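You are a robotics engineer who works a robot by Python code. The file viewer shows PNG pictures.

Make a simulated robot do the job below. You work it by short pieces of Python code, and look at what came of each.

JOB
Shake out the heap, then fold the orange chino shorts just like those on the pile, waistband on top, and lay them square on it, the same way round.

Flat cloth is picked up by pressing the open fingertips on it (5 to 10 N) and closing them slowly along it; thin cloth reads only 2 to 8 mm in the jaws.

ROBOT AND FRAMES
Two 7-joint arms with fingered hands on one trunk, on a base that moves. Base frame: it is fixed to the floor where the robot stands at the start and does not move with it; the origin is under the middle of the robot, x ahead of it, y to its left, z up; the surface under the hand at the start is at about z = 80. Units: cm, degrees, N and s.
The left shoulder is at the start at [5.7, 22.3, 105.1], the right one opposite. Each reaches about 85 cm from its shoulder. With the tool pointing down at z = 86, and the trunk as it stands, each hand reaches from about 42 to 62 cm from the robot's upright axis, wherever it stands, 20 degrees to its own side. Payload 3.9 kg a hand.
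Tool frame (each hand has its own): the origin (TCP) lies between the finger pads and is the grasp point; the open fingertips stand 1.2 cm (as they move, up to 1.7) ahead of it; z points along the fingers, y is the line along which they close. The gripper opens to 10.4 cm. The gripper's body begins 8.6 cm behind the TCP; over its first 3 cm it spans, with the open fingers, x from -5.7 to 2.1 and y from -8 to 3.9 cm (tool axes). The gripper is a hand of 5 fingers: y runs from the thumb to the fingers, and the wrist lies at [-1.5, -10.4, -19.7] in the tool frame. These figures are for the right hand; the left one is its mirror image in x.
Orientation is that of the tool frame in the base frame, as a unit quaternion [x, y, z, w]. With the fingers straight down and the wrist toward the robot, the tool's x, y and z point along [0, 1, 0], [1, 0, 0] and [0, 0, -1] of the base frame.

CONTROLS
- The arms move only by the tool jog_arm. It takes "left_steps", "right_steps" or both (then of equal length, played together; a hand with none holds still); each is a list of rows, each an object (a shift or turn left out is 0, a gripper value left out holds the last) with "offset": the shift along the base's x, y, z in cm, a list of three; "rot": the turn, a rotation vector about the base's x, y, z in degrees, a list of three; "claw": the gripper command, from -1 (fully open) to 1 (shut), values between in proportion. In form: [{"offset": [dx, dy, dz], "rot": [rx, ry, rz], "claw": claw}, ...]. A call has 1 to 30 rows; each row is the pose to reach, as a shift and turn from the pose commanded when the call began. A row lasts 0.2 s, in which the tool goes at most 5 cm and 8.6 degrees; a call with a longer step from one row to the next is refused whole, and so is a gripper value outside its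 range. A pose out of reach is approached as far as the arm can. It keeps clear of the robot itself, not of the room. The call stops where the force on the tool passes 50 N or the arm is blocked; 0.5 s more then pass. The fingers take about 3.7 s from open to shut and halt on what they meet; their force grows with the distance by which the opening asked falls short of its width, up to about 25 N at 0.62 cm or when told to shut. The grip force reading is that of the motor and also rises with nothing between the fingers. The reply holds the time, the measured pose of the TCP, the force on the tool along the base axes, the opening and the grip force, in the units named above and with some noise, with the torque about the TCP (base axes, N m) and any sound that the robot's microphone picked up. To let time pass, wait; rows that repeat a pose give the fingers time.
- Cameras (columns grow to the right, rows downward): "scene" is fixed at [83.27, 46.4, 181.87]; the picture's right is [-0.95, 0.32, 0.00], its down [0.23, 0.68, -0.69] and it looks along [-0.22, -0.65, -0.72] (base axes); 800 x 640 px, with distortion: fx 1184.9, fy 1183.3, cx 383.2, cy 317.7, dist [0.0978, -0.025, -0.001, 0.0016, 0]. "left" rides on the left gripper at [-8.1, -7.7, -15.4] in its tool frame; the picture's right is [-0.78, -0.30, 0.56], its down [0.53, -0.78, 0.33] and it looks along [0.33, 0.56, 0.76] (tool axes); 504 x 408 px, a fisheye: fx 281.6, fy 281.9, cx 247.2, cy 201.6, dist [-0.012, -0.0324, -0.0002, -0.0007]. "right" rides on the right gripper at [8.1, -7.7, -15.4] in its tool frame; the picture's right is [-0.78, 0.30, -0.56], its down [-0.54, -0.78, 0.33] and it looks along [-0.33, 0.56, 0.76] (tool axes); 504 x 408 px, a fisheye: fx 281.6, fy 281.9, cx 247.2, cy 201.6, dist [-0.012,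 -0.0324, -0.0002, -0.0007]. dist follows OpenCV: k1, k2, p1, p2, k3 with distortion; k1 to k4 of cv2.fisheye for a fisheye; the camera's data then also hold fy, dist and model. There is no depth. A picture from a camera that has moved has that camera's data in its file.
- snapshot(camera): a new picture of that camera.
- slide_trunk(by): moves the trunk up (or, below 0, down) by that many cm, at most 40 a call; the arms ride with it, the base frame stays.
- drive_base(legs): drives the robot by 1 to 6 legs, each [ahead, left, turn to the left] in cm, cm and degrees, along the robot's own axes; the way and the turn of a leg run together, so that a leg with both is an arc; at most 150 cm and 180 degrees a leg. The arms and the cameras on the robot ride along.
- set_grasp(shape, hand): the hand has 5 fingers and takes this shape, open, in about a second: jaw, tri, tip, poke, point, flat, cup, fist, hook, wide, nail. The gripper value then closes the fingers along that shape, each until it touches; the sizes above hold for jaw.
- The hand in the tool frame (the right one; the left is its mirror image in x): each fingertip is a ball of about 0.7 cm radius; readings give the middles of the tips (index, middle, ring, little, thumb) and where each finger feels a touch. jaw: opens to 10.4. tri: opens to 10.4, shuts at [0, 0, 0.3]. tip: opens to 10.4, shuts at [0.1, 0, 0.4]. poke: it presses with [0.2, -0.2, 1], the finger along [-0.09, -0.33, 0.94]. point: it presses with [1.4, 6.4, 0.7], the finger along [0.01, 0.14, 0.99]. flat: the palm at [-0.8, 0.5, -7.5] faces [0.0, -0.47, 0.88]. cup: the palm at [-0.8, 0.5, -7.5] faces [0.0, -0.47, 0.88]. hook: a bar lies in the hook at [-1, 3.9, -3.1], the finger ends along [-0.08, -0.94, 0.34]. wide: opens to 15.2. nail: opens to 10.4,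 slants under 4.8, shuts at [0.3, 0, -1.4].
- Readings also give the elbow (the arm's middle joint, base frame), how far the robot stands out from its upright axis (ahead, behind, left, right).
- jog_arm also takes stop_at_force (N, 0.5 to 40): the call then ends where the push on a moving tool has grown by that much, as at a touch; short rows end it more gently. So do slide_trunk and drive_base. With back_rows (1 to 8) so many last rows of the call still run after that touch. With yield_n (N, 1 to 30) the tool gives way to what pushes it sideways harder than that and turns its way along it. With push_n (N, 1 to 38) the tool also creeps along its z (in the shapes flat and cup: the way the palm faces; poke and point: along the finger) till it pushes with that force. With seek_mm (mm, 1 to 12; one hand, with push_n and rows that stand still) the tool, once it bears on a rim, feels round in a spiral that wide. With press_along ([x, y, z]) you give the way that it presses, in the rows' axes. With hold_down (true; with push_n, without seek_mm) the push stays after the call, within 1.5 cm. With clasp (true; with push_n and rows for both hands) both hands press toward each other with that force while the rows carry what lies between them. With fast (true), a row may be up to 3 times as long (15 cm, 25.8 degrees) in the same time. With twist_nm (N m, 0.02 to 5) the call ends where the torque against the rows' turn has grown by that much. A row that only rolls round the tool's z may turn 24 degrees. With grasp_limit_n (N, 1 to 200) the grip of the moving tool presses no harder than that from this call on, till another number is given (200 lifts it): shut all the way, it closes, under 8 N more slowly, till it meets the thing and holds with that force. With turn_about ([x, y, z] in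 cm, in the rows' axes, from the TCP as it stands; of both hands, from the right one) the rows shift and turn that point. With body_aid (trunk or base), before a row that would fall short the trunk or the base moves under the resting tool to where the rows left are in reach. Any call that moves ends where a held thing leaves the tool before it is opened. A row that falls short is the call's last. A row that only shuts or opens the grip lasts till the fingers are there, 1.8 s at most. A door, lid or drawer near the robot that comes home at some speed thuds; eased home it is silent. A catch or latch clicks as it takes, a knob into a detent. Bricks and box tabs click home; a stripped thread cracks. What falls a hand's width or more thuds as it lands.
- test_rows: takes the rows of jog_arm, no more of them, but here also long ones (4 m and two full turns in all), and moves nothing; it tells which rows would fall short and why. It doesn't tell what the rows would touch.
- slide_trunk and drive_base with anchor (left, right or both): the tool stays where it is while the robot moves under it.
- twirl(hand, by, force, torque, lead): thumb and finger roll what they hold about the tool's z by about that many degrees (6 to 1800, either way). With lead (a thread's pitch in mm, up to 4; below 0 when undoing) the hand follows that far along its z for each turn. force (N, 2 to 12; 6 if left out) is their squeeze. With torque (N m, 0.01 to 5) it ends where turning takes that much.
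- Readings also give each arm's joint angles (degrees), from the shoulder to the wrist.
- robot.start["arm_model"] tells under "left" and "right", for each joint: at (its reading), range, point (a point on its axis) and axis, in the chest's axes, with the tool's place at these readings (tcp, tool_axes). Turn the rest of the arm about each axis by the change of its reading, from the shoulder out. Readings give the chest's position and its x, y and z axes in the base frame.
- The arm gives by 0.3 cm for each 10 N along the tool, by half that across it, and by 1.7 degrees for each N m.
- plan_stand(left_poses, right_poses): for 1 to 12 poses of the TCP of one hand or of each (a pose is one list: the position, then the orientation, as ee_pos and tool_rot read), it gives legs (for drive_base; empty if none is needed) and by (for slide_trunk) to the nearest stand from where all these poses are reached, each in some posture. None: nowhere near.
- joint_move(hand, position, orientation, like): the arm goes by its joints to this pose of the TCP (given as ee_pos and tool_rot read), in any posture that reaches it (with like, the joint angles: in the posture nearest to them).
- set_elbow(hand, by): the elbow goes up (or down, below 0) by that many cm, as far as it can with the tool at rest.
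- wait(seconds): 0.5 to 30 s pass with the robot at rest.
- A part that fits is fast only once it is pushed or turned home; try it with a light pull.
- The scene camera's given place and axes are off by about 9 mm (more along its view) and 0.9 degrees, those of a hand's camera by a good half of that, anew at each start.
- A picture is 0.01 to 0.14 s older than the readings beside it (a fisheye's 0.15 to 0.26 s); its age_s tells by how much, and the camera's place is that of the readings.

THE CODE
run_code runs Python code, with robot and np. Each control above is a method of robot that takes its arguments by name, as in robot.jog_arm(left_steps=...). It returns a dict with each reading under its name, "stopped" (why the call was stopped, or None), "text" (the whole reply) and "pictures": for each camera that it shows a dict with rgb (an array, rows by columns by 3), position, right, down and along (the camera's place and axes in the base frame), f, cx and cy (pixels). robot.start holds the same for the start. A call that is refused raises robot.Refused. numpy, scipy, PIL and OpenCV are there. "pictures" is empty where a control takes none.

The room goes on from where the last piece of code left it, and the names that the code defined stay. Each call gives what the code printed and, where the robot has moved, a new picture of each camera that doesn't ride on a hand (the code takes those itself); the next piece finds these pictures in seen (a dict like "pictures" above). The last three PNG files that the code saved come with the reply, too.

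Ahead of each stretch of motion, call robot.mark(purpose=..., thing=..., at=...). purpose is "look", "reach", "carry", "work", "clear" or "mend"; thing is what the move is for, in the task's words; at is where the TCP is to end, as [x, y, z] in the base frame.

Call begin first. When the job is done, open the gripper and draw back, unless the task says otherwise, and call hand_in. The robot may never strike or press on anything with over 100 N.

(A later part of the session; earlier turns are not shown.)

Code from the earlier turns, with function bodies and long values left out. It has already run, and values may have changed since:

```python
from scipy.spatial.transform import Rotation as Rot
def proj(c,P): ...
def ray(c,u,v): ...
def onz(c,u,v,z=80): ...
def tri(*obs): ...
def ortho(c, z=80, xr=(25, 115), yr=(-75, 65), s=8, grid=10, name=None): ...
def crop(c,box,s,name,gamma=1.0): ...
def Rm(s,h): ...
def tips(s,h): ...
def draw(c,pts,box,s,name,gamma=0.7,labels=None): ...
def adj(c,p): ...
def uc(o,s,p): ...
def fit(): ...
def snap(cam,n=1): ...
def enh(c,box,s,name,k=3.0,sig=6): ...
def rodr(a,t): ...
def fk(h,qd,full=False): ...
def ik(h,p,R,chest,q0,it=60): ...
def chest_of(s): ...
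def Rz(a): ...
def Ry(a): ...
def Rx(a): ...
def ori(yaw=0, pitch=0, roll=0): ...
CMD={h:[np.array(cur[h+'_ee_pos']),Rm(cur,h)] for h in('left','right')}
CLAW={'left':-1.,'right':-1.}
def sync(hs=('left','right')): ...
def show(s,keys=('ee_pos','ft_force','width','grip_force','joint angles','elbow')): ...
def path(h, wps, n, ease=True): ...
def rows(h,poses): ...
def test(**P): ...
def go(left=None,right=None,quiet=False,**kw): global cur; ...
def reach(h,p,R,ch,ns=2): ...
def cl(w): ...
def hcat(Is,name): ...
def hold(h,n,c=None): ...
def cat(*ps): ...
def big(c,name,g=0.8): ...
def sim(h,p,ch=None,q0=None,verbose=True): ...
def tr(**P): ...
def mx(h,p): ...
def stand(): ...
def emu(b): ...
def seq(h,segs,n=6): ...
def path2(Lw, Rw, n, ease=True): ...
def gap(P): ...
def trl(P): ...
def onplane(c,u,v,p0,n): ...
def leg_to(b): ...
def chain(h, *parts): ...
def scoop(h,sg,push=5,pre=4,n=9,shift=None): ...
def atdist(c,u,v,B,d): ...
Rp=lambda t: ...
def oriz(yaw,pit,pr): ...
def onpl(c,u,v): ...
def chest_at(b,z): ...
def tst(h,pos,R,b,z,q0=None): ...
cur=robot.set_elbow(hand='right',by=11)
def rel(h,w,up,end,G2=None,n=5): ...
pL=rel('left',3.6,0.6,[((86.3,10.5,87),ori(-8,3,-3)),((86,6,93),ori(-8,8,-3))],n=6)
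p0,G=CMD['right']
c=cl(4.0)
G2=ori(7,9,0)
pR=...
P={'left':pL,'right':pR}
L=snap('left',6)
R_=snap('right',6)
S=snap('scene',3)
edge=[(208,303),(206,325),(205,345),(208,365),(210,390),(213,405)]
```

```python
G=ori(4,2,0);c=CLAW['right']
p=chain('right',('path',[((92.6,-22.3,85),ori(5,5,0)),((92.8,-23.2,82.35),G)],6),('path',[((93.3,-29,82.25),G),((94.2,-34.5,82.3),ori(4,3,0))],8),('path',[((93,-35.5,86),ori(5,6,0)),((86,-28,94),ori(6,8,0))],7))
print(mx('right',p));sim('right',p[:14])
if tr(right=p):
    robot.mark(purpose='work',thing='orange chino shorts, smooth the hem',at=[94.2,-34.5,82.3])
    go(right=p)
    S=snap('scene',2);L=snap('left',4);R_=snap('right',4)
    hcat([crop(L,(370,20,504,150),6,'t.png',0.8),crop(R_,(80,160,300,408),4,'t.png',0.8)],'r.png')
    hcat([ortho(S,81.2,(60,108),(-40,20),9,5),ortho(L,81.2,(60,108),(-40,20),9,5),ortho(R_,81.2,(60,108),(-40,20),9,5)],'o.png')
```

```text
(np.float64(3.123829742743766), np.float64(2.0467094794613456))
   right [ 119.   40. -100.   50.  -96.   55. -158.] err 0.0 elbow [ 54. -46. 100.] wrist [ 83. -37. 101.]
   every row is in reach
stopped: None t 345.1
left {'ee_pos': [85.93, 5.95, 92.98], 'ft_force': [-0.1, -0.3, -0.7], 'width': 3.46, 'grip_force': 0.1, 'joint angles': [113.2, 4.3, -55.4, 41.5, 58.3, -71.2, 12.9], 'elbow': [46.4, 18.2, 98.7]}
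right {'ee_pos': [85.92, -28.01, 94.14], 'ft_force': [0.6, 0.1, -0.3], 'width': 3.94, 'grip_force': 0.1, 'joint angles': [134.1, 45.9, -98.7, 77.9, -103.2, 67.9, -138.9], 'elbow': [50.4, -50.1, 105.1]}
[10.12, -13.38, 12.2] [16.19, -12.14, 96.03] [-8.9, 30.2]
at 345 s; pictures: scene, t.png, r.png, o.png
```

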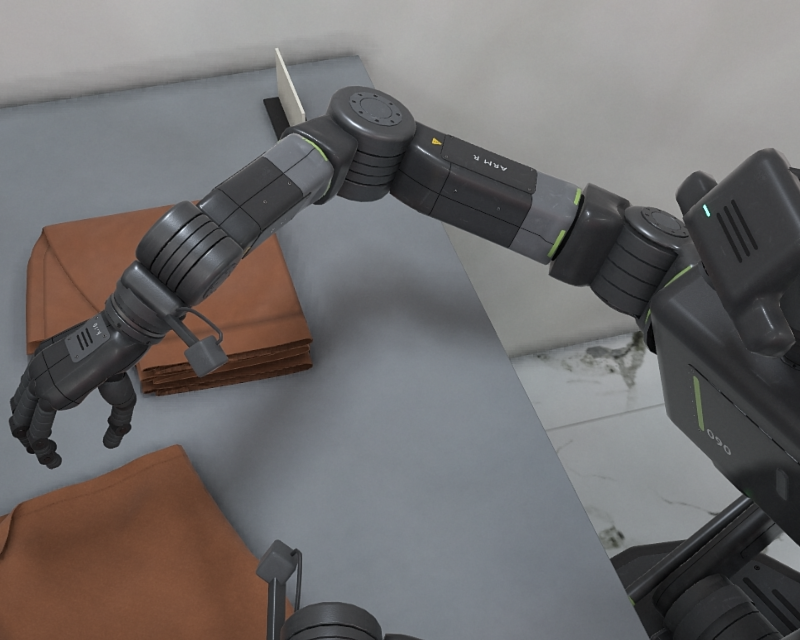

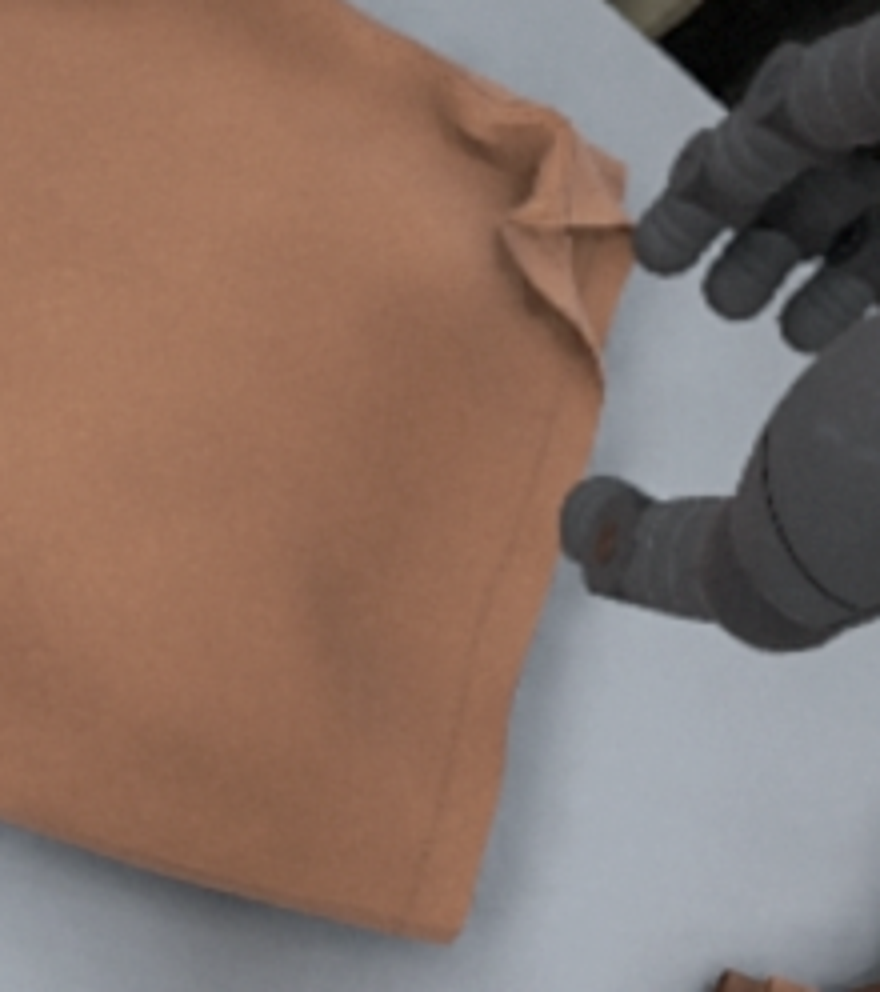

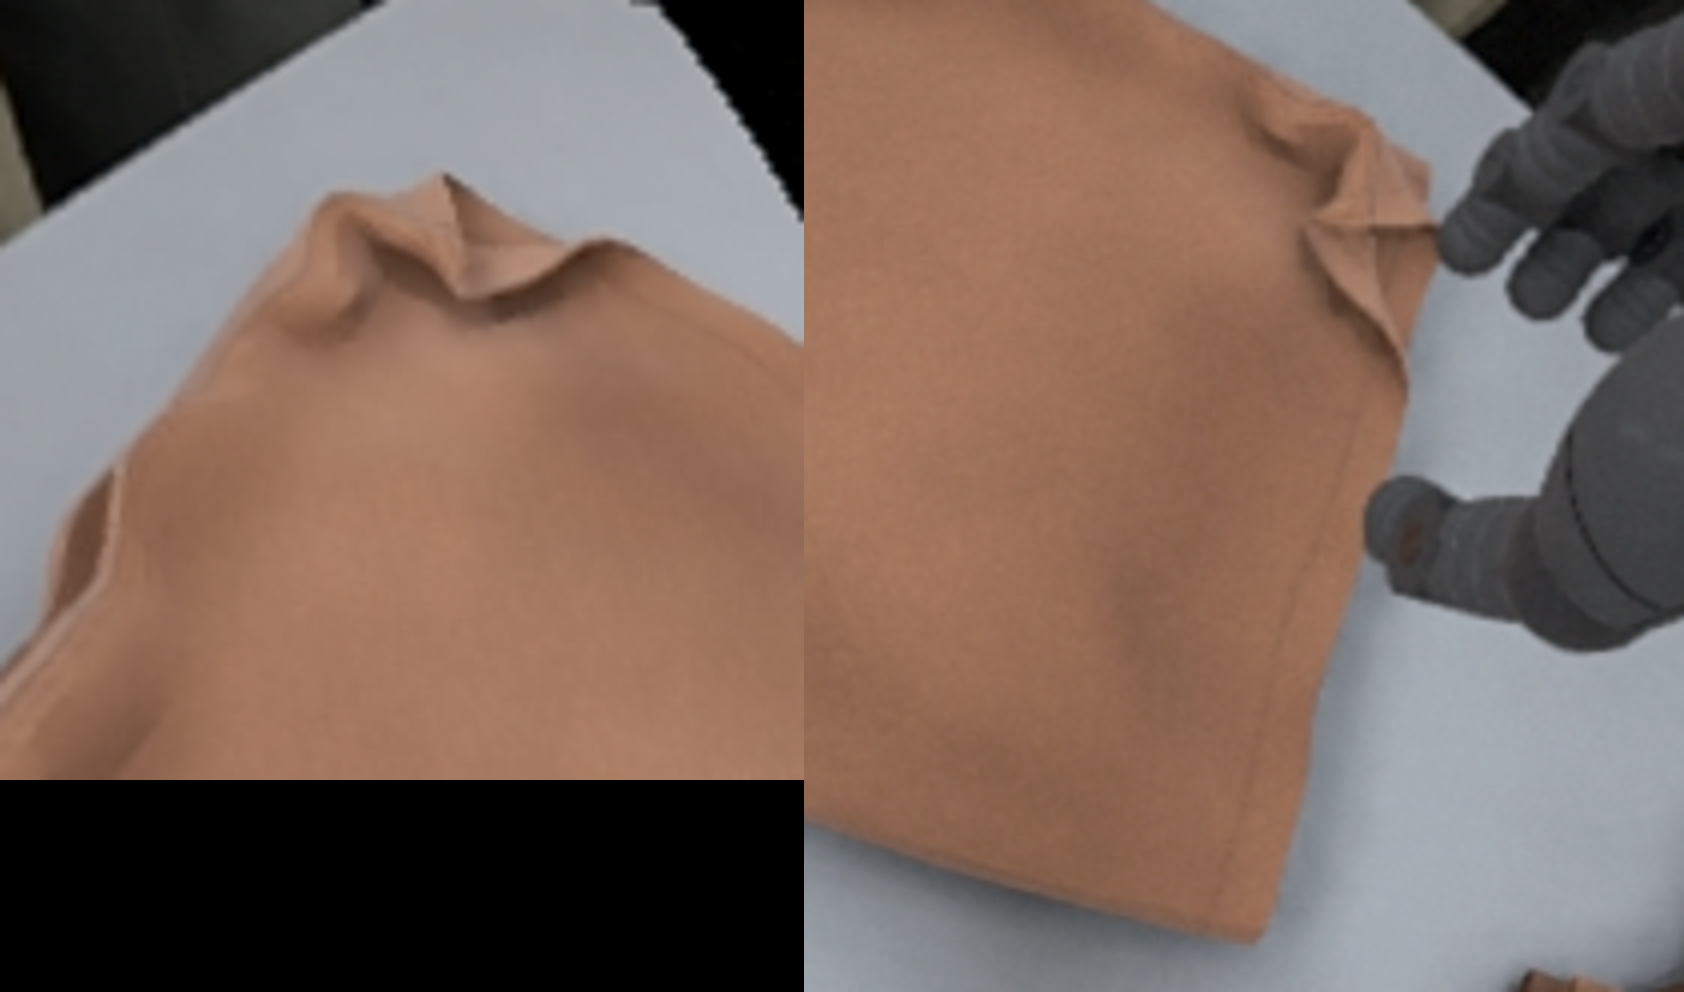

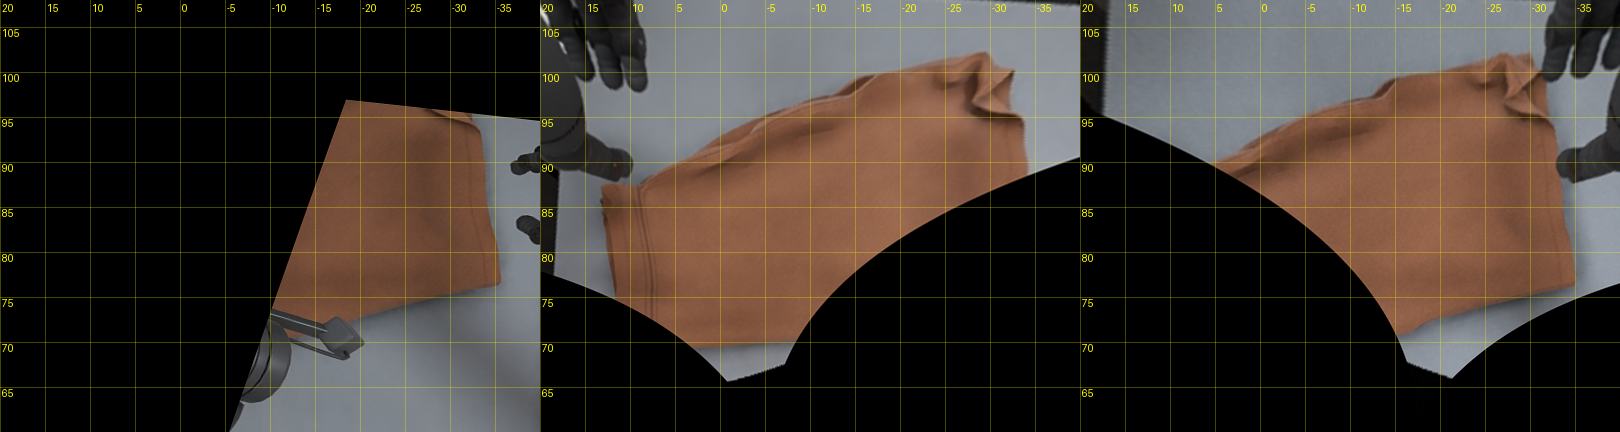

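```python
print(tri((L,370+462/6,20+297/6),(R_,80+503/4,160+228/4)),tri((L,370+335/6,20+195/6),(R_,80+565/4,160+120/4)))
G=ori(4,10,0);c=cl(0.9)
p=chain('right',('path',[((93,-23.2,87),ori(5,9,0),c),((96.0,-23.2,82.3),G,c)],8),('path',[((97.6,-27.5,82.15),G),((100.2,-32.3,82.15),ori(3,13,0))],8),('path',[((99.5,-33.5,86.5),ori(4,13,0)),((87,-28,94),ori(6,8,0),cl(3.5))],8))
print(mx('right',p));sim('right',p[:16])
if tr(right=p):
    robot.mark(purpose='work',thing='orange chino shorts, smooth the hem',at=[100.2,-32.3,82.2])
    go(right=p)
    S=snap('scene',2);L=snap('left',4);R_=snap('right',4)
    hcat([crop(L,(370,20,504,150),6,'t.png',0.8),crop(R_,(80,160,300,408),3,'t.png',0.8)],'r.png')
    hcat([ortho(S,81.2,(60,108),(-40,20),9,5),ortho(L,81.2,(60,108),(-40,20),9,5),ortho(R_,81.2,(60,108),(-40,20),9,5)],'o.png')
```

```text
(array([ 95.89, -27.15,  82.03]), [0.0, 0.0]) (array([ 99.43, -26.76,  83.72]), [0.06, 0.06])
(np.float64(3.3179899482094384), np.float64(1.144671094494656))
   right [ 114.   30.  -96.   35.  -99.   44. -160.] err 0.0 elbow [ 56. -41.  98.] wrist [ 86. -35.  99.]
   every row is in reach
stopped: None t 350.6
left {'ee_pos': [85.96, 5.9, 92.95], 'ft_force': [-0.2, -0.4, -0.5], 'width': 3.46, 'grip_force': 0.0, 'joint angles': [113.4, 4.3, -55.4, 41.6, 58.3, -71.4, 13.0], 'elbow': [46.5, 18.2, 98.6]}
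right {'ee_pos': [86.97, -27.99, 94.08], 'ft_force': [1.1, 0.1, 0.0], 'width': 3.5, 'grip_force': 0.1, 'joint angles': [133.9, 44.7, -99.0, 75.1, -102.6, 66.9, -140.0], 'elbow': [50.8, -49.5, 105.0]}
[10.12, -13.38, 12.2] [16.28, -12.16, 95.9] [-8.9, 30.2]
at 351 s; pictures: scene, t.png, r.png, o.png
```

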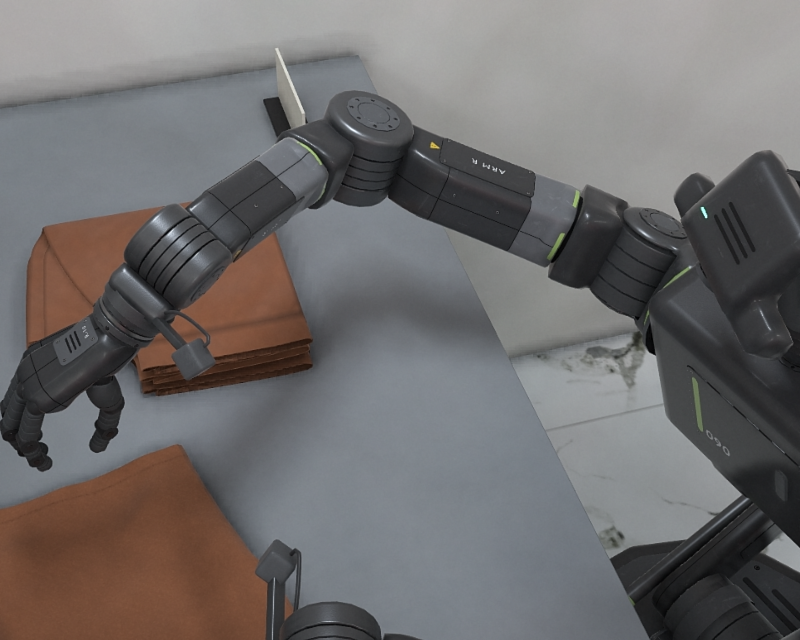

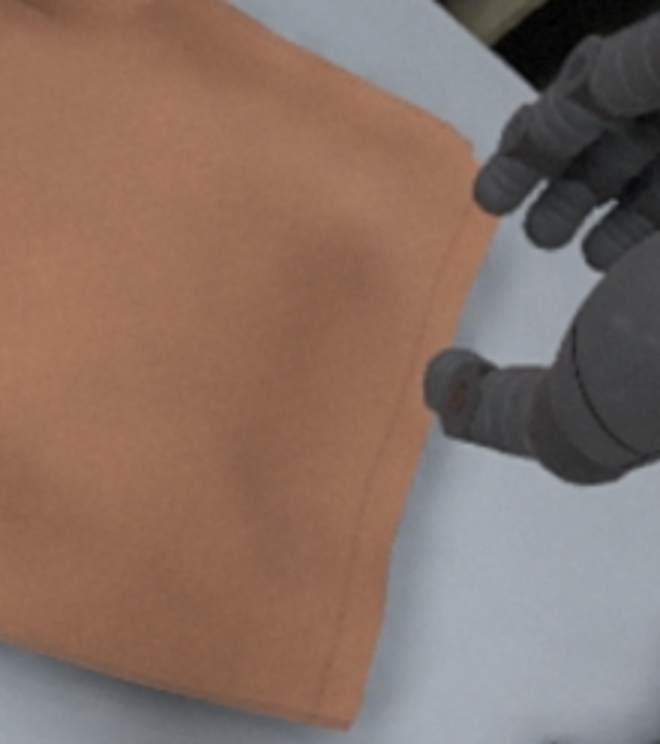

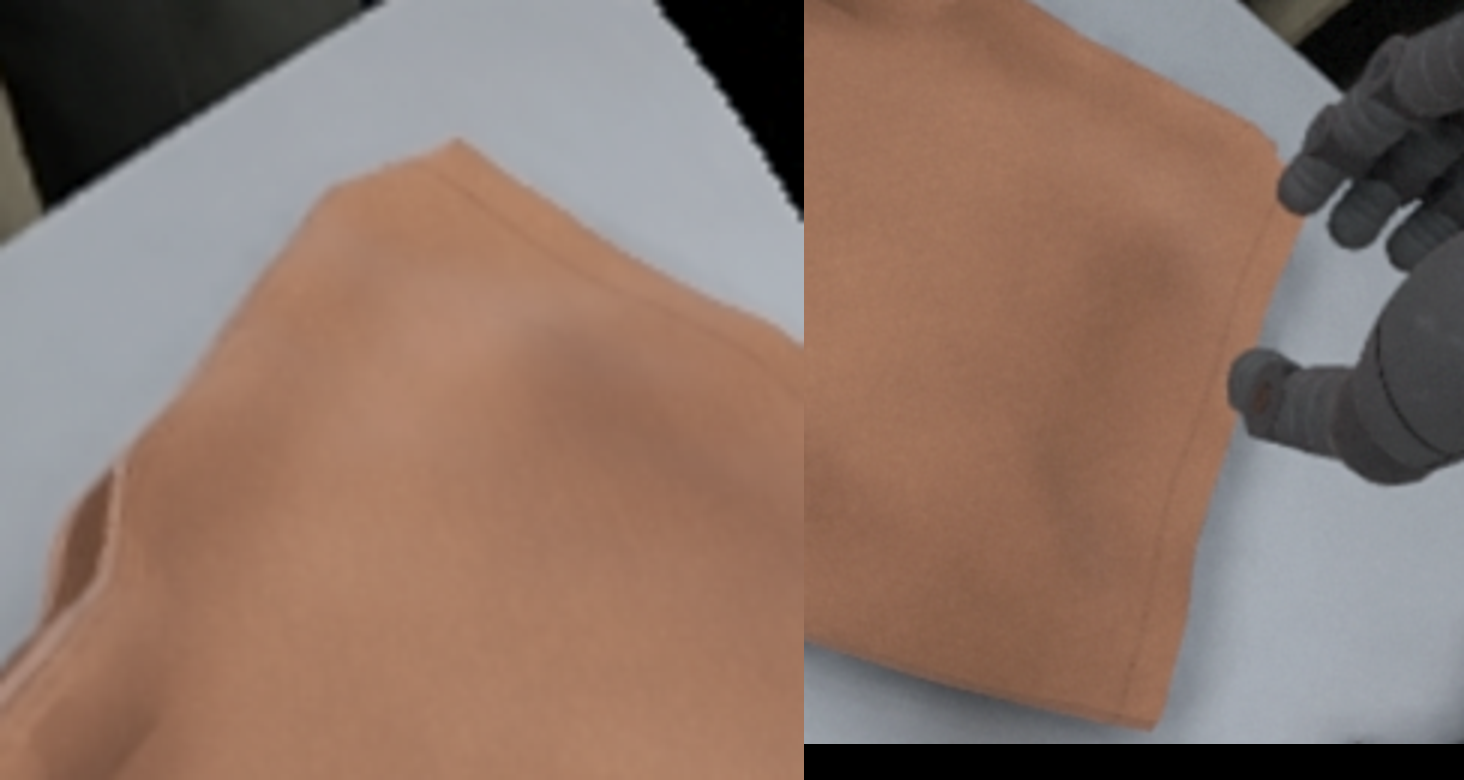

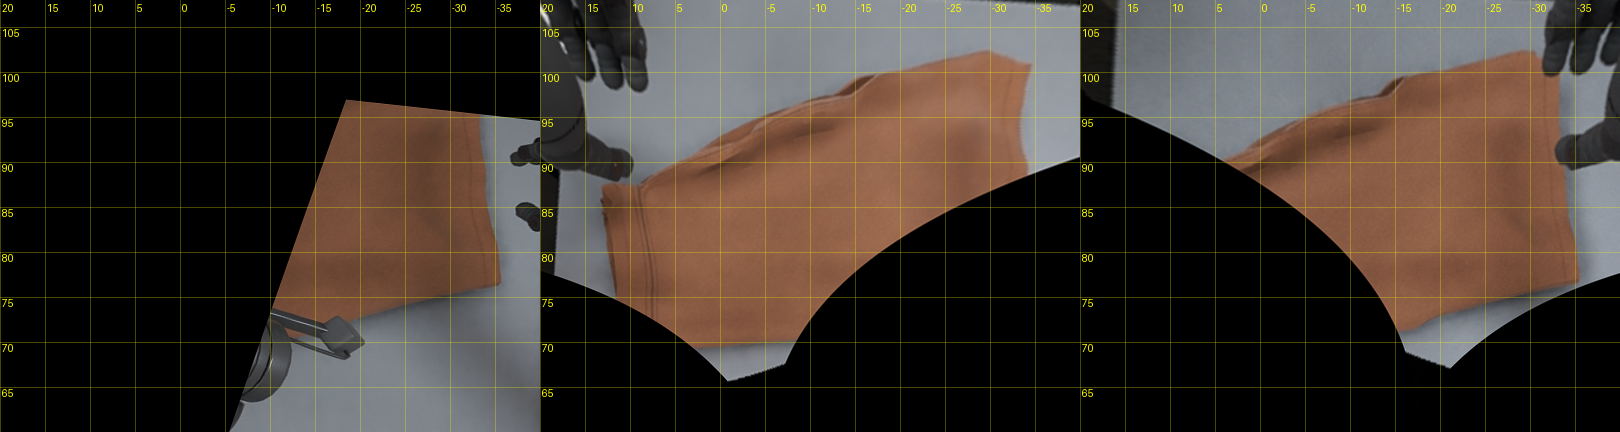

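```python
o1=ortho(L,81.2,(84,104),(-24,2),30,2);o2=ortho(R_,81.2,(84,104),(-24,2),30,2);hcat([o1,o2],'o.png')
crop(L,(270,60,420,260),6,'l.png',0.8)
for b in([12,-13,-20],[12,-13,-25],[12,-11,-28]):
    print(b)
    for pt,rl in((-4,0),(-14,0),(-10,10),(-10,-10)): print('  ',pt,rl,tst('left',(93,-12,81.5),ori(0,pt,rl),b,96))
    print('  ',tst('right',(72,-14,81.3),ori(6,3),b,96),'|',tst('right',(70,-25,93),ori(6,5),b,96))
print([k for k in cur if 'touch' in k or 'tip' in k]);print(cur['text'])
```

```text
[12, -13, -20]
   -4 0 l e0.0 j4=56 q=[102.  28. -60.  56.  48. -84.  41.] elb[62.  8. 93.]
   -14 0 l e0.0 j4=36 q=[108.  20. -60.  36.  53. -87.  30.] elb[62.  3. 95.]
   -10 10 l e0.0 j4=40 q=[108.  19. -65.  40.  47. -88.  31.] elb[62.  2. 95.]
   -10 -10 l e0.0 j4=50 q=[102.  29. -55.  50.  55. -83.  38.] elb[62.  8. 93.]
   r e0.0 j4=78 q=[ 124.   -7.  -98.   78. -109.   64. -113.] elb[ 45. -42. 103.] | r e0.0 j4=87 q=[ 134.   12.  -93.   87.  -98.   67. -124.] elb[ 40. -52. 109.]
[12, -13, -25]
   -4 0 l e0.0 j4=64 q=[100.  38. -59.  64.  48. -86.  42.] elb[63.  9. 92.]
   -14 0 l e0.0 j4=47 q=[105.  31. -59.  47.  53. -90.  34.] elb[63.  5. 94.]
   -10 10 l e0.0 j4=50 q=[106.  30. -64.  50.  48. -92.  34.] elb[63.  4. 94.]
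   -10 -10 l e0.0 j4=58 q=[ 99.  38. -53.  58.  56. -85.  41.] elb[63.  9. 92.]
   r e0.0 j4=71 q=[ 123.  -14.  -97.   71. -108.   62. -117.] elb[ 43. -41. 103.] | r e0.0 j4=82 q=[ 133.    5.  -92.   82.  -97.   66. -128.] elb[ 38. -50. 109.]
[12, -11, -28]
   -4 0 l e0.0 j4=66 q=[ 99.  40. -58.  66.  48. -87.  44.] elb[64. 10. 92.]
   -14 0 l e0.0 j4=50 q=[104.  34. -58.  50.  53. -91.  36.] elb[64.  6. 94.]
   -10 10 l e0.0 j4=52 q=[105.  33. -64.  52.  47. -93.  36.] elb[64.  5. 94.]
   -10 -10 l e0.0 j4=61 q=[ 98.  41. -52.  61.  56. -86.  43.] elb[63. 10. 91.]
   r e0.0 j4=70 q=[ 123.  -15.  -97.   70. -107.   61. -121.] elb[ 42. -40. 102.] | r e0.0 j4=79 q=[ 133.    3.  -91.   79.  -96.   65. -132.] elb[ 37. -49. 108.]
['left_fingertips', 'right_fingertips']
time: 350.6
left_ee_pos: [85.96, 5.9, 92.95]
left_tool_rot: [0.754, 0.653, 0.028, 0.069]
left_ft_force: [-0.2, -0.4, -0.5]
left_torque: [0.04, -0.06, 0.04]
left_width: 3.46
left_grip_force: 0.0
left_shape: jaw
left_fingertips: [[-0.52, 2.44, 0.46], [1.14, 2.5, 0.38], [2.77, 2.43, -0.02], [4.32, 2.71, -1.25], [0.02, -2.66, 0.27]]
left_joint angles: [113.4, 4.3, -55.4, 41.6, 58.3, -71.4, 13.0]
left_elbow: [46.5, 18.2, 98.6]
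right_ee_pos: [86.97, -27.99, 94.08]
right_tool_rot: [0.669, 0.74, 0.055, 0.045]
right_ft_force: [1.1, 0.1, 0.0]
right_torque: [0.0, 0.14, 0.02]
right_width: 3.5
right_grip_force: 0.1
right_shape: jaw
right_fingertips: [[0.63, 2.48, 0.35], [-1.14, 2.43, 0.42], [-2.79, 2.55, 0.01], [-4.26, 2.7, -1.24], [0.01, -2.63, 0.37]]
right_joint angles: [133.9, 44.7, -99.0, 75.1, -102.6, 66.9, -140.0]
right_elbow: [50.8, -49.5, 105.0]
right joints allow a turn about the tool's z of: [90.0, -20.0]
trunk travel left (down, up): [-8.9, 30.2]
robot x, y, heading: [10.12, -13.38, 12.2]
stands out: [85.0, 45.0, 31.0, 51.0]
chest position: [16.28, -12.16, 95.9]
chest axes: [[0.925, 0.2018, -0.322], [-0.2127, 0.9771, 0.0014], [0.3149, 0.0672, 0.9468]]
at 351 s; pictures: o.png, l.png
```

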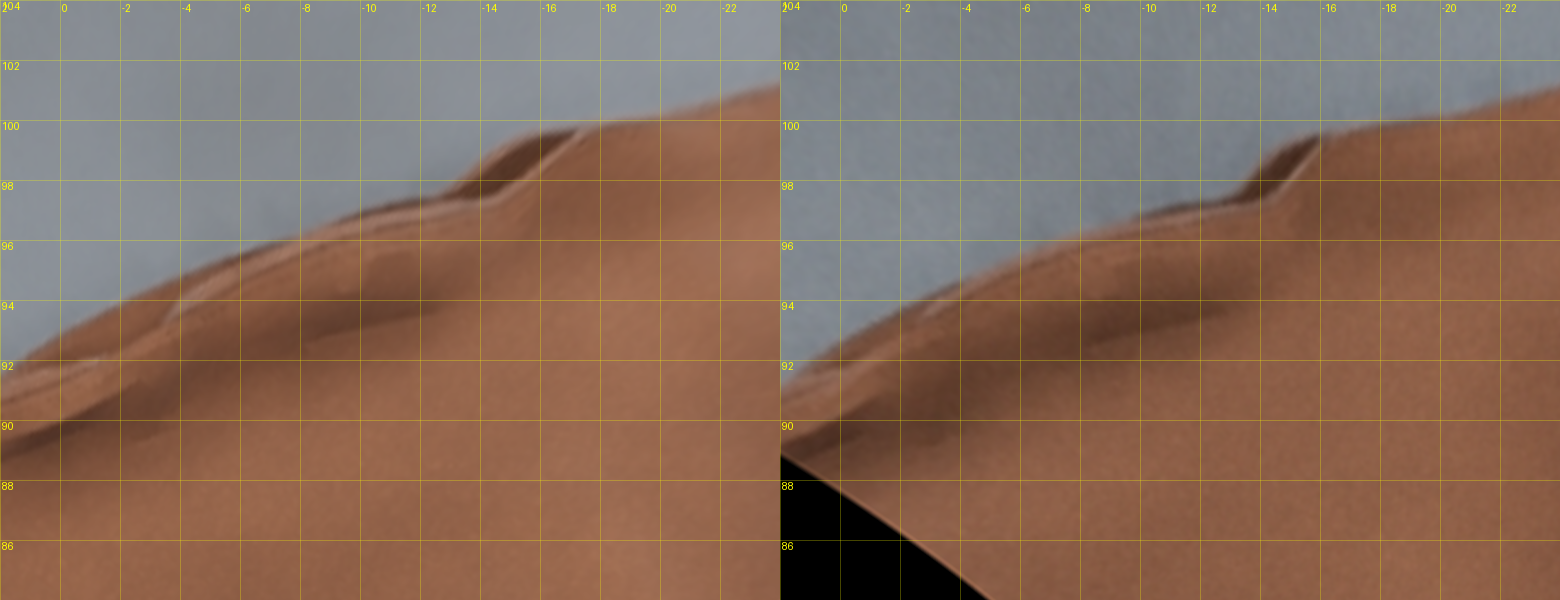

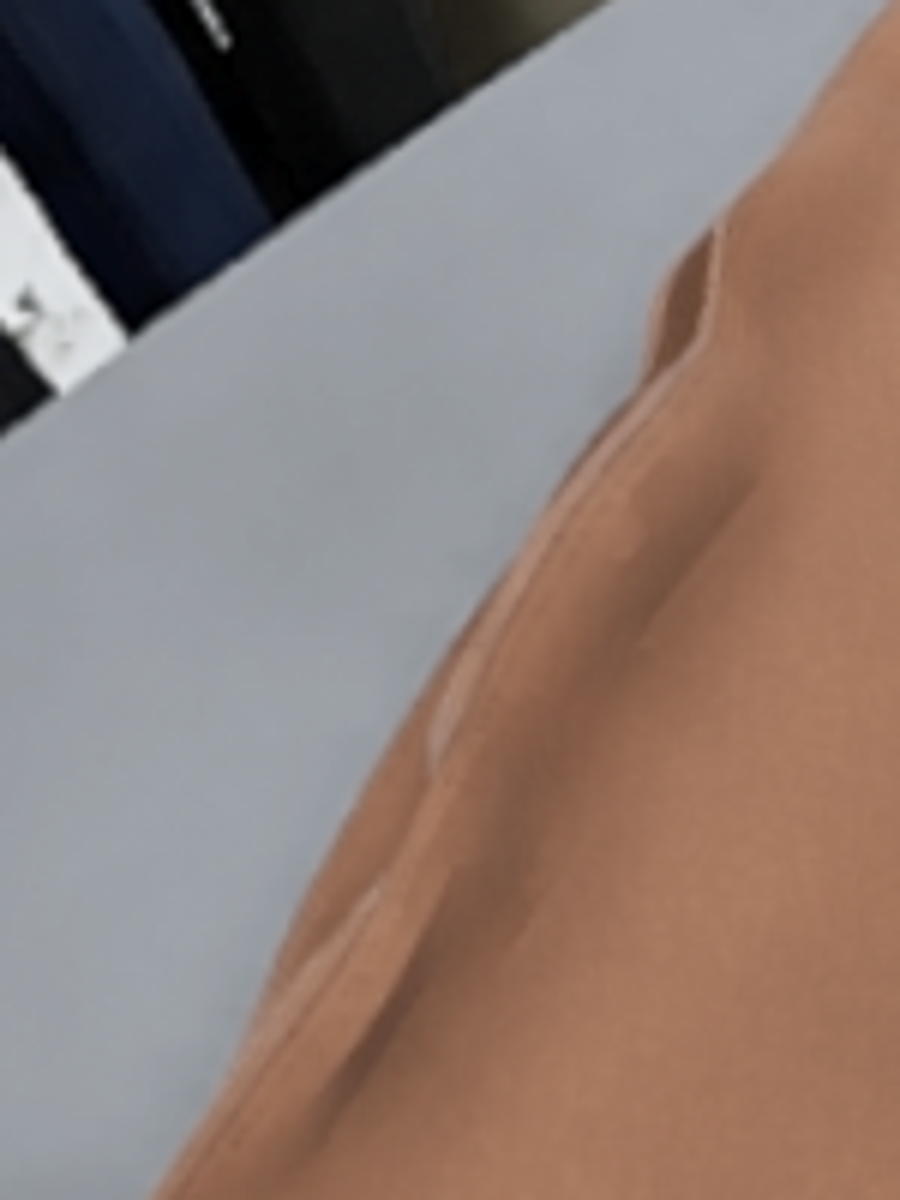

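```python
robot.mark(purpose='reach',thing='orange chino shorts, cross-fold line',at=[95.9,-13.3,82.5])
P=path2([((86,2,92),ori(-6,7,-2),cl(5))],[((70,-26,92),ori(6,5,0),cl(4.6))],7)
print(mx('right',P['right']))
if trl(P):
    go(**P,quiet=True)
    cur=robot.drive_base(legs=[leg_to([11.7,-13,-21])],anchor='both');sync();show(cur)
    c=cl(6.0)
    p=path('left',[((93.5,-9,88),ori(-1,1,0),c),((95.9,-13.3,84.3),ori(2,-4,0),c)],9)
    print(mx('left',p));sim('left',p)
    if tr(left=p):
        go(left=p)
        print(tips(cur,'left'))
        L=snap('left',4);R_=snap('right',4)
        hcat([crop(L,(150,130,380,360),4,'t.png',0.8),crop(R_,(100,100,300,330),4,'t.png',0.8)],'r.png')
        hcat([ortho(L,80.8,(84,104),(-24,2),30,2),ortho(R_,80.8,(84,104),(-24,2),30,2)],'o.png')
```

```text
(np.float64(3.2950029296906838), np.float64(0.5735863863677132))
   every row is in reach
stopped: None t 357.8
left {'ee_pos': [85.67, 3.07, 91.92], 'ft_force': [-0.2, -0.2, -0.6], 'width': 4.9, 'grip_force': 0.2, 'joint angles': [101.9, 59.8, -50.8, 90.9, 59.0, -87.7, 36.2], 'elbow': [54.6, 24.1, 93.9]}
right {'ee_pos': [70.08, -25.1, 92.13], 'ft_force': [0.6, -0.4, 0.2], 'width': 4.51, 'grip_force': 0.1, 'joint angles': [133.4, 11.5, -92.7, 86.9, -98.9, 66.6, -125.1], 'elbow': [39.2, -51.9, 108.3]}
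[11.4, -13.43, -20.0] [17.55, -15.17, 95.93] [-8.9, 30.3]
(np.float64(3.0882046629466724), np.float64(2.348142647383511))
   left [110.  19. -61.  35.  47. -80.  34.] err 0.0 elbow [61.  2. 96.] wrist [ 87. -12. 105.]
   every row is in reach
stopped: None t 360.9
left {'ee_pos': [95.97, -13.52, 84.34], 'ft_force': [-0.1, -0.1, -0.5], 'width': 5.96, 'grip_force': 0.1, 'joint angles': [109.6, 18.7, -59.0, 35.5, 45.5, -80.6, 33.4], 'elbow': [61.1, 1.9, 96.4]}
right {'ee_pos': [70.09, -25.11, 92.11], 'ft_force': [0.7, -0.3, 0.3], 'width': 4.51, 'grip_force': 0.1, 'joint angles': [133.5, 11.4, -92.7, 86.9, -99.0, 66.7, -124.9], 'elbow': [39.2, -51.9, 108.4]}
[11.4, -13.43, -20.0] [17.6, -15.29, 95.92] [-8.9, 30.3]
[[ 99.64 -14.05  83.61]
 [ 99.64 -12.34  83.68]
 [ 99.56 -10.73  84.05]
 [ 99.75  -9.16  85.24]
 [ 92.35 -13.72  84.26]]
at 361 s; pictures: scene, t.png, r.png, o.png
```

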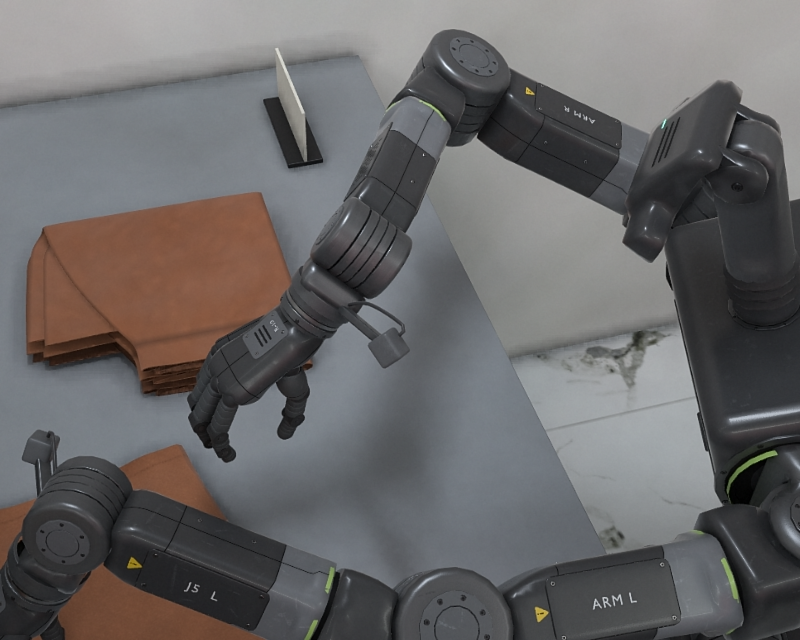

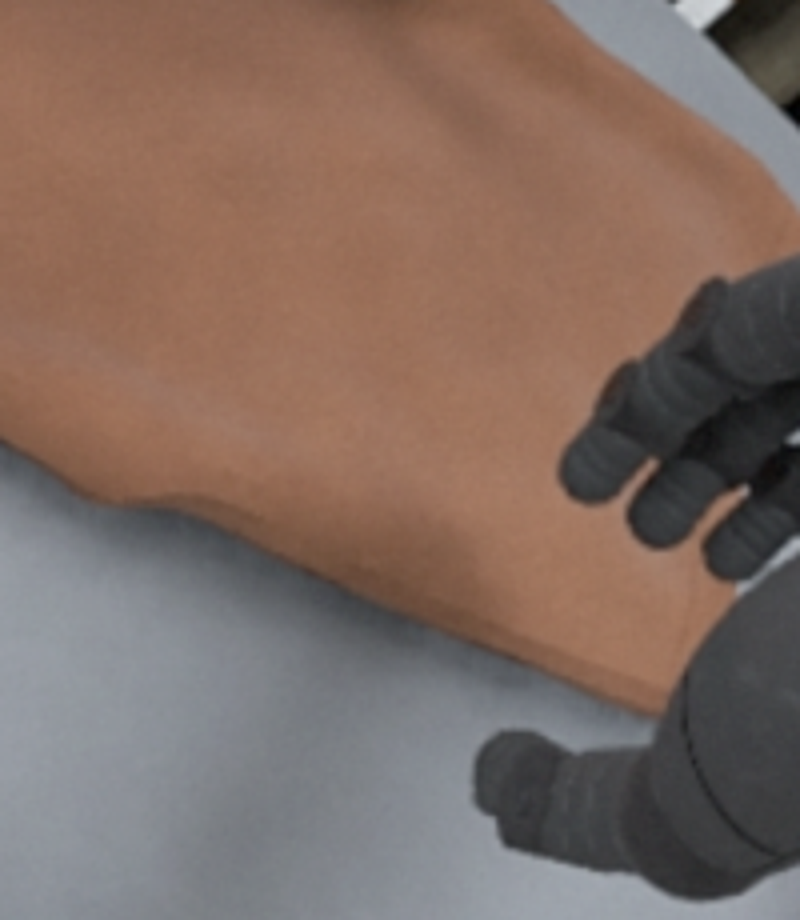

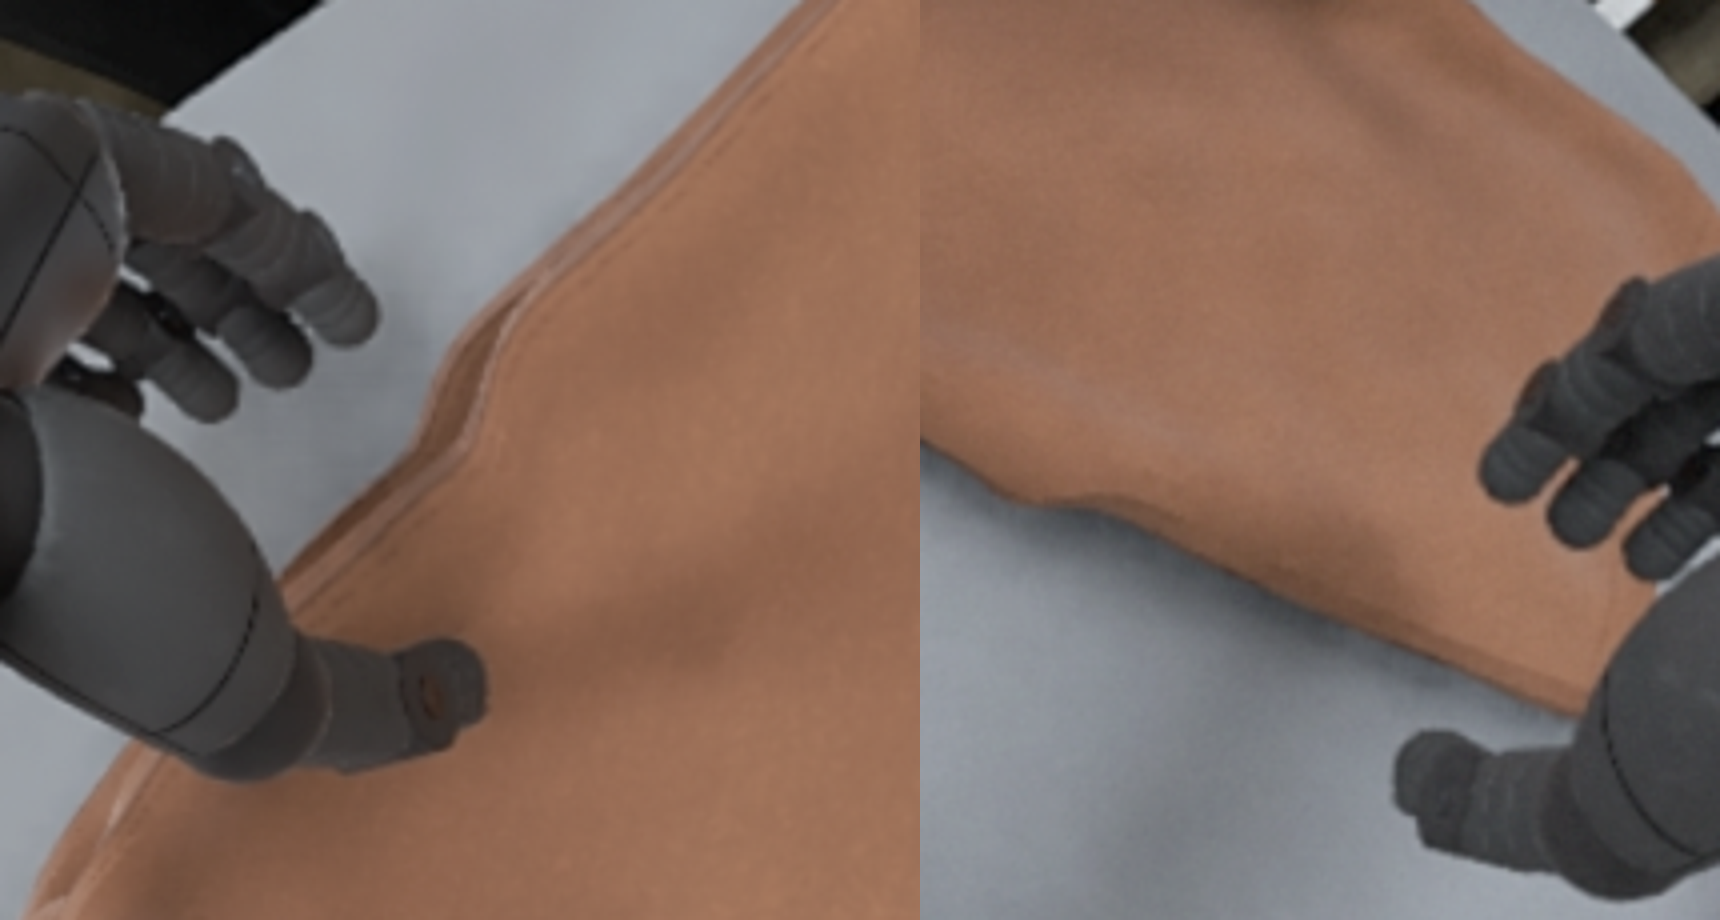

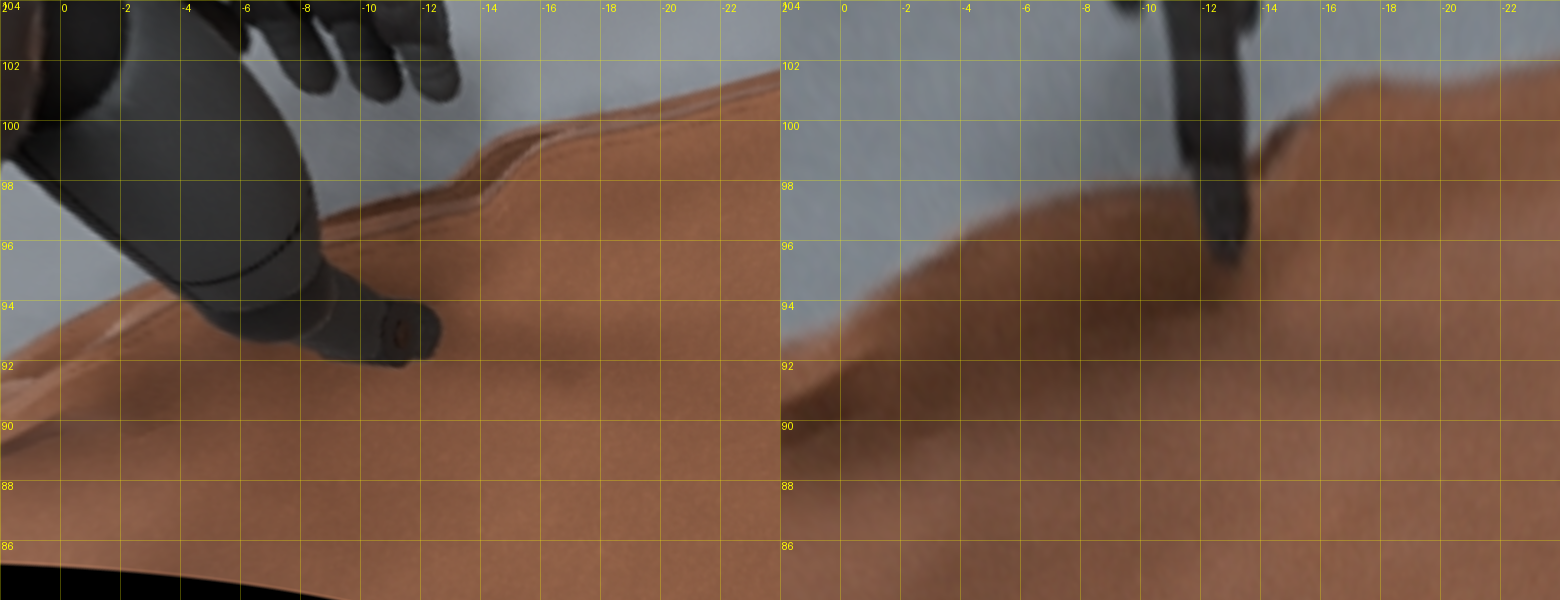

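```python
G=ori(2,-3.8,0);c=CLAW['left']
t0=np.array(cur['left_torque']);f0=np.array(cur['left_ft_force'])
p=path('left',[((96.3,-13.0,81.9),G,c)],3)
go(left=p,quiet=True)
go(left=hold('left',5),push_n=9)
print(tips(cur,'left'));print(np.array(cur['left_torque'])-t0,np.array(cur['left_ft_force'])-f0)
print([l for l in cur['text'].split('\n') if 'touch' in l or 'feel' in l or 'push' in l])
L=snap('left',3);crop(L,(150,130,380,360),4,'l.png',0.8)
```

```text
stopped: None t 363.1
left {'ee_pos': [96.34, -13.18, 81.39], 'ft_force': [-0.1, 1.4, 9.9], 'width': 6.02, 'grip_force': 0.0, 'joint angles': [105.9, 20.0, -58.7, 37.8, 44.3, -77.8, 34.9], 'elbow': [61.2, 2.7, 94.4]}
right {'ee_pos': [70.04, -25.11, 92.09], 'ft_force': [0.7, -0.4, 0.1], 'width': 4.51, 'grip_force': 0.1, 'joint angles': [133.3, 11.4, -92.7, 86.7, -99.0, 66.5, -125.1], 'elbow': [39.3, -51.8, 108.3]}
[11.4, -13.43, -20.0] [17.43, -15.25, 95.95] [-8.9, 30.3]
[[100.02 -13.72  80.72]
 [100.02 -12.    80.78]
 [ 99.93 -10.39  81.16]
 [100.11  -8.82  82.34]
 [ 92.52 -13.3   81.26]]
[ 0.   -0.34  0.04] [ 0.   1.5 10.4]
['left_touch: [[-0.95, 3.83, 1.25], [0.81, 3.61, 1.24], -, -, -]']
at 363 s; pictures: scene, l.png
```

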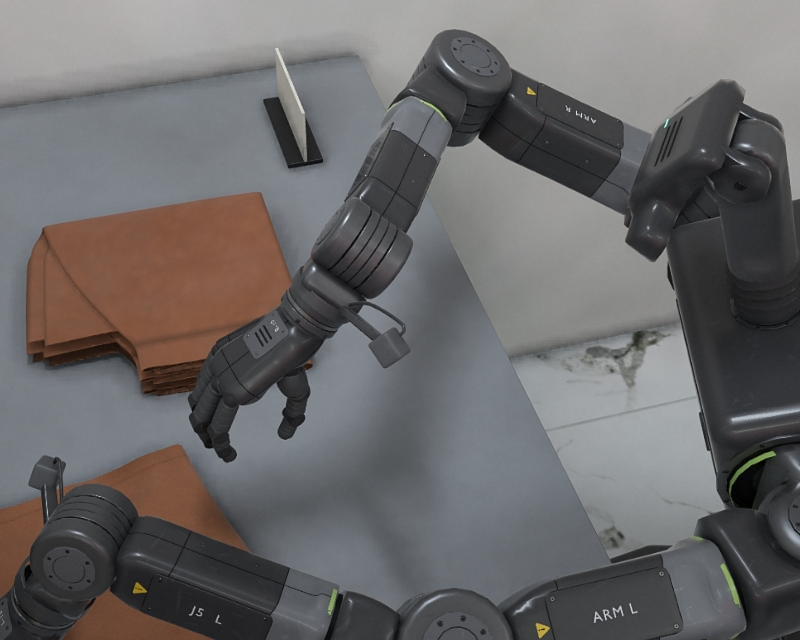

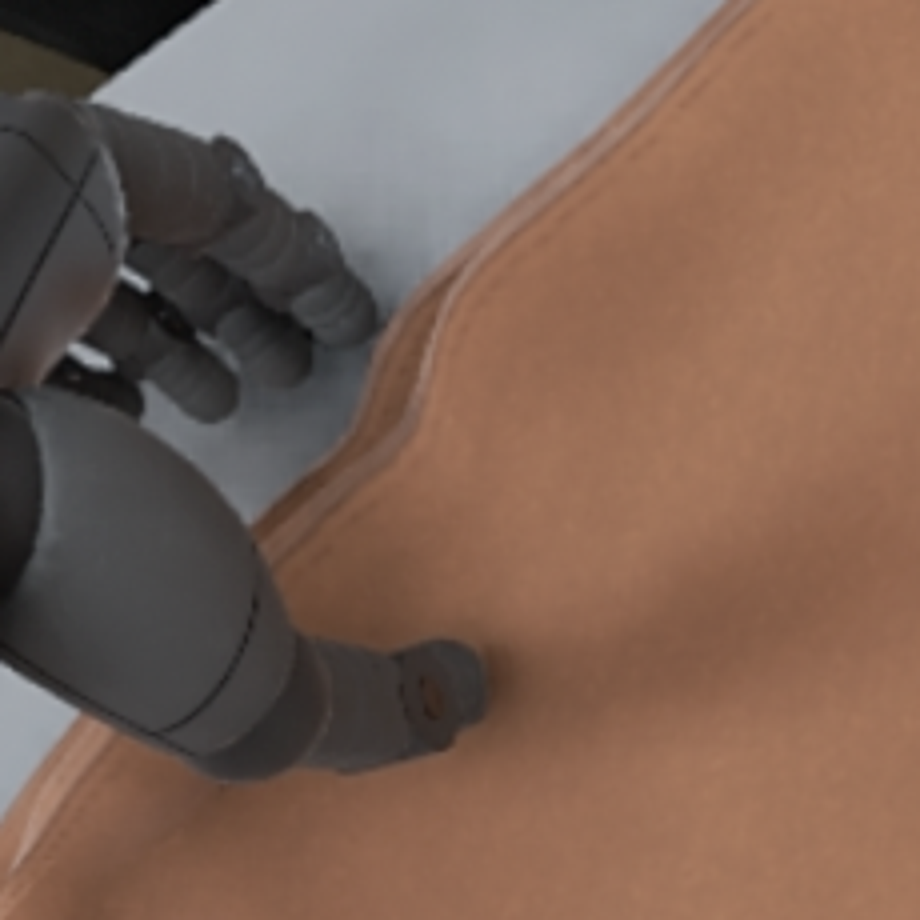

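```python
p0,G=CMD['left'];c=CLAW['left']
def about(p0,G,piv,dp):
    Rr=Rot.from_rotvec(np.radians(-dp)*np.array([-np.sin(np.radians(2)),np.cos(np.radians(2)),0])).as_matrix()
    return piv+Rr@(p0-piv),Rr@G
piv=np.array([100.0,-13,80.75])
rw=[(*about(p0,G,piv,d),c) for d in(1.0,2.0,2.6,2.6,2.6)]
go(left=rw,push_n=9)
print(tips(cur,'left'));print(np.array(cur['left_torque'])-t0,np.array(cur['left_ft_force'])-f0)
print([l for l in cur['text'].split('\n') if 'touch' in l or 'feel' in l or 'push' in l])
```

```text
stopped: None t 364.4
left {'ee_pos': [96.21, -13.18, 81.31], 'ft_force': [1.2, 0.3, 10.5], 'width': 5.98, 'grip_force': 0.0, 'joint angles': [104.5, 22.0, -58.8, 42.8, 43.2, -77.9, 37.4], 'elbow': [61.2, 3.8, 93.6]}
right {'ee_pos': [70.02, -25.12, 92.15], 'ft_force': [0.7, -0.4, 0.2], 'width': 4.51, 'grip_force': 0.0, 'joint angles': [133.4, 11.4, -92.7, 86.7, -99.0, 66.6, -125.1], 'elbow': [39.3, -51.8, 108.3]}
[11.4, -13.43, -20.0] [17.44, -15.27, 95.95] [-8.9, 30.3]
[[ 99.91 -13.71  80.75]
 [ 99.91 -12.    80.82]
 [ 99.81 -10.39  81.19]
 [ 99.95  -8.82  82.38]
 [ 92.62 -13.37  81.09]]
[0.03 0.35 0.01] [ 1.3  0.4 11. ]
['left_touch: [-, [0.93, 3.72, 1.15], -, -, -]']
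at 364 s; pictures: scene
```

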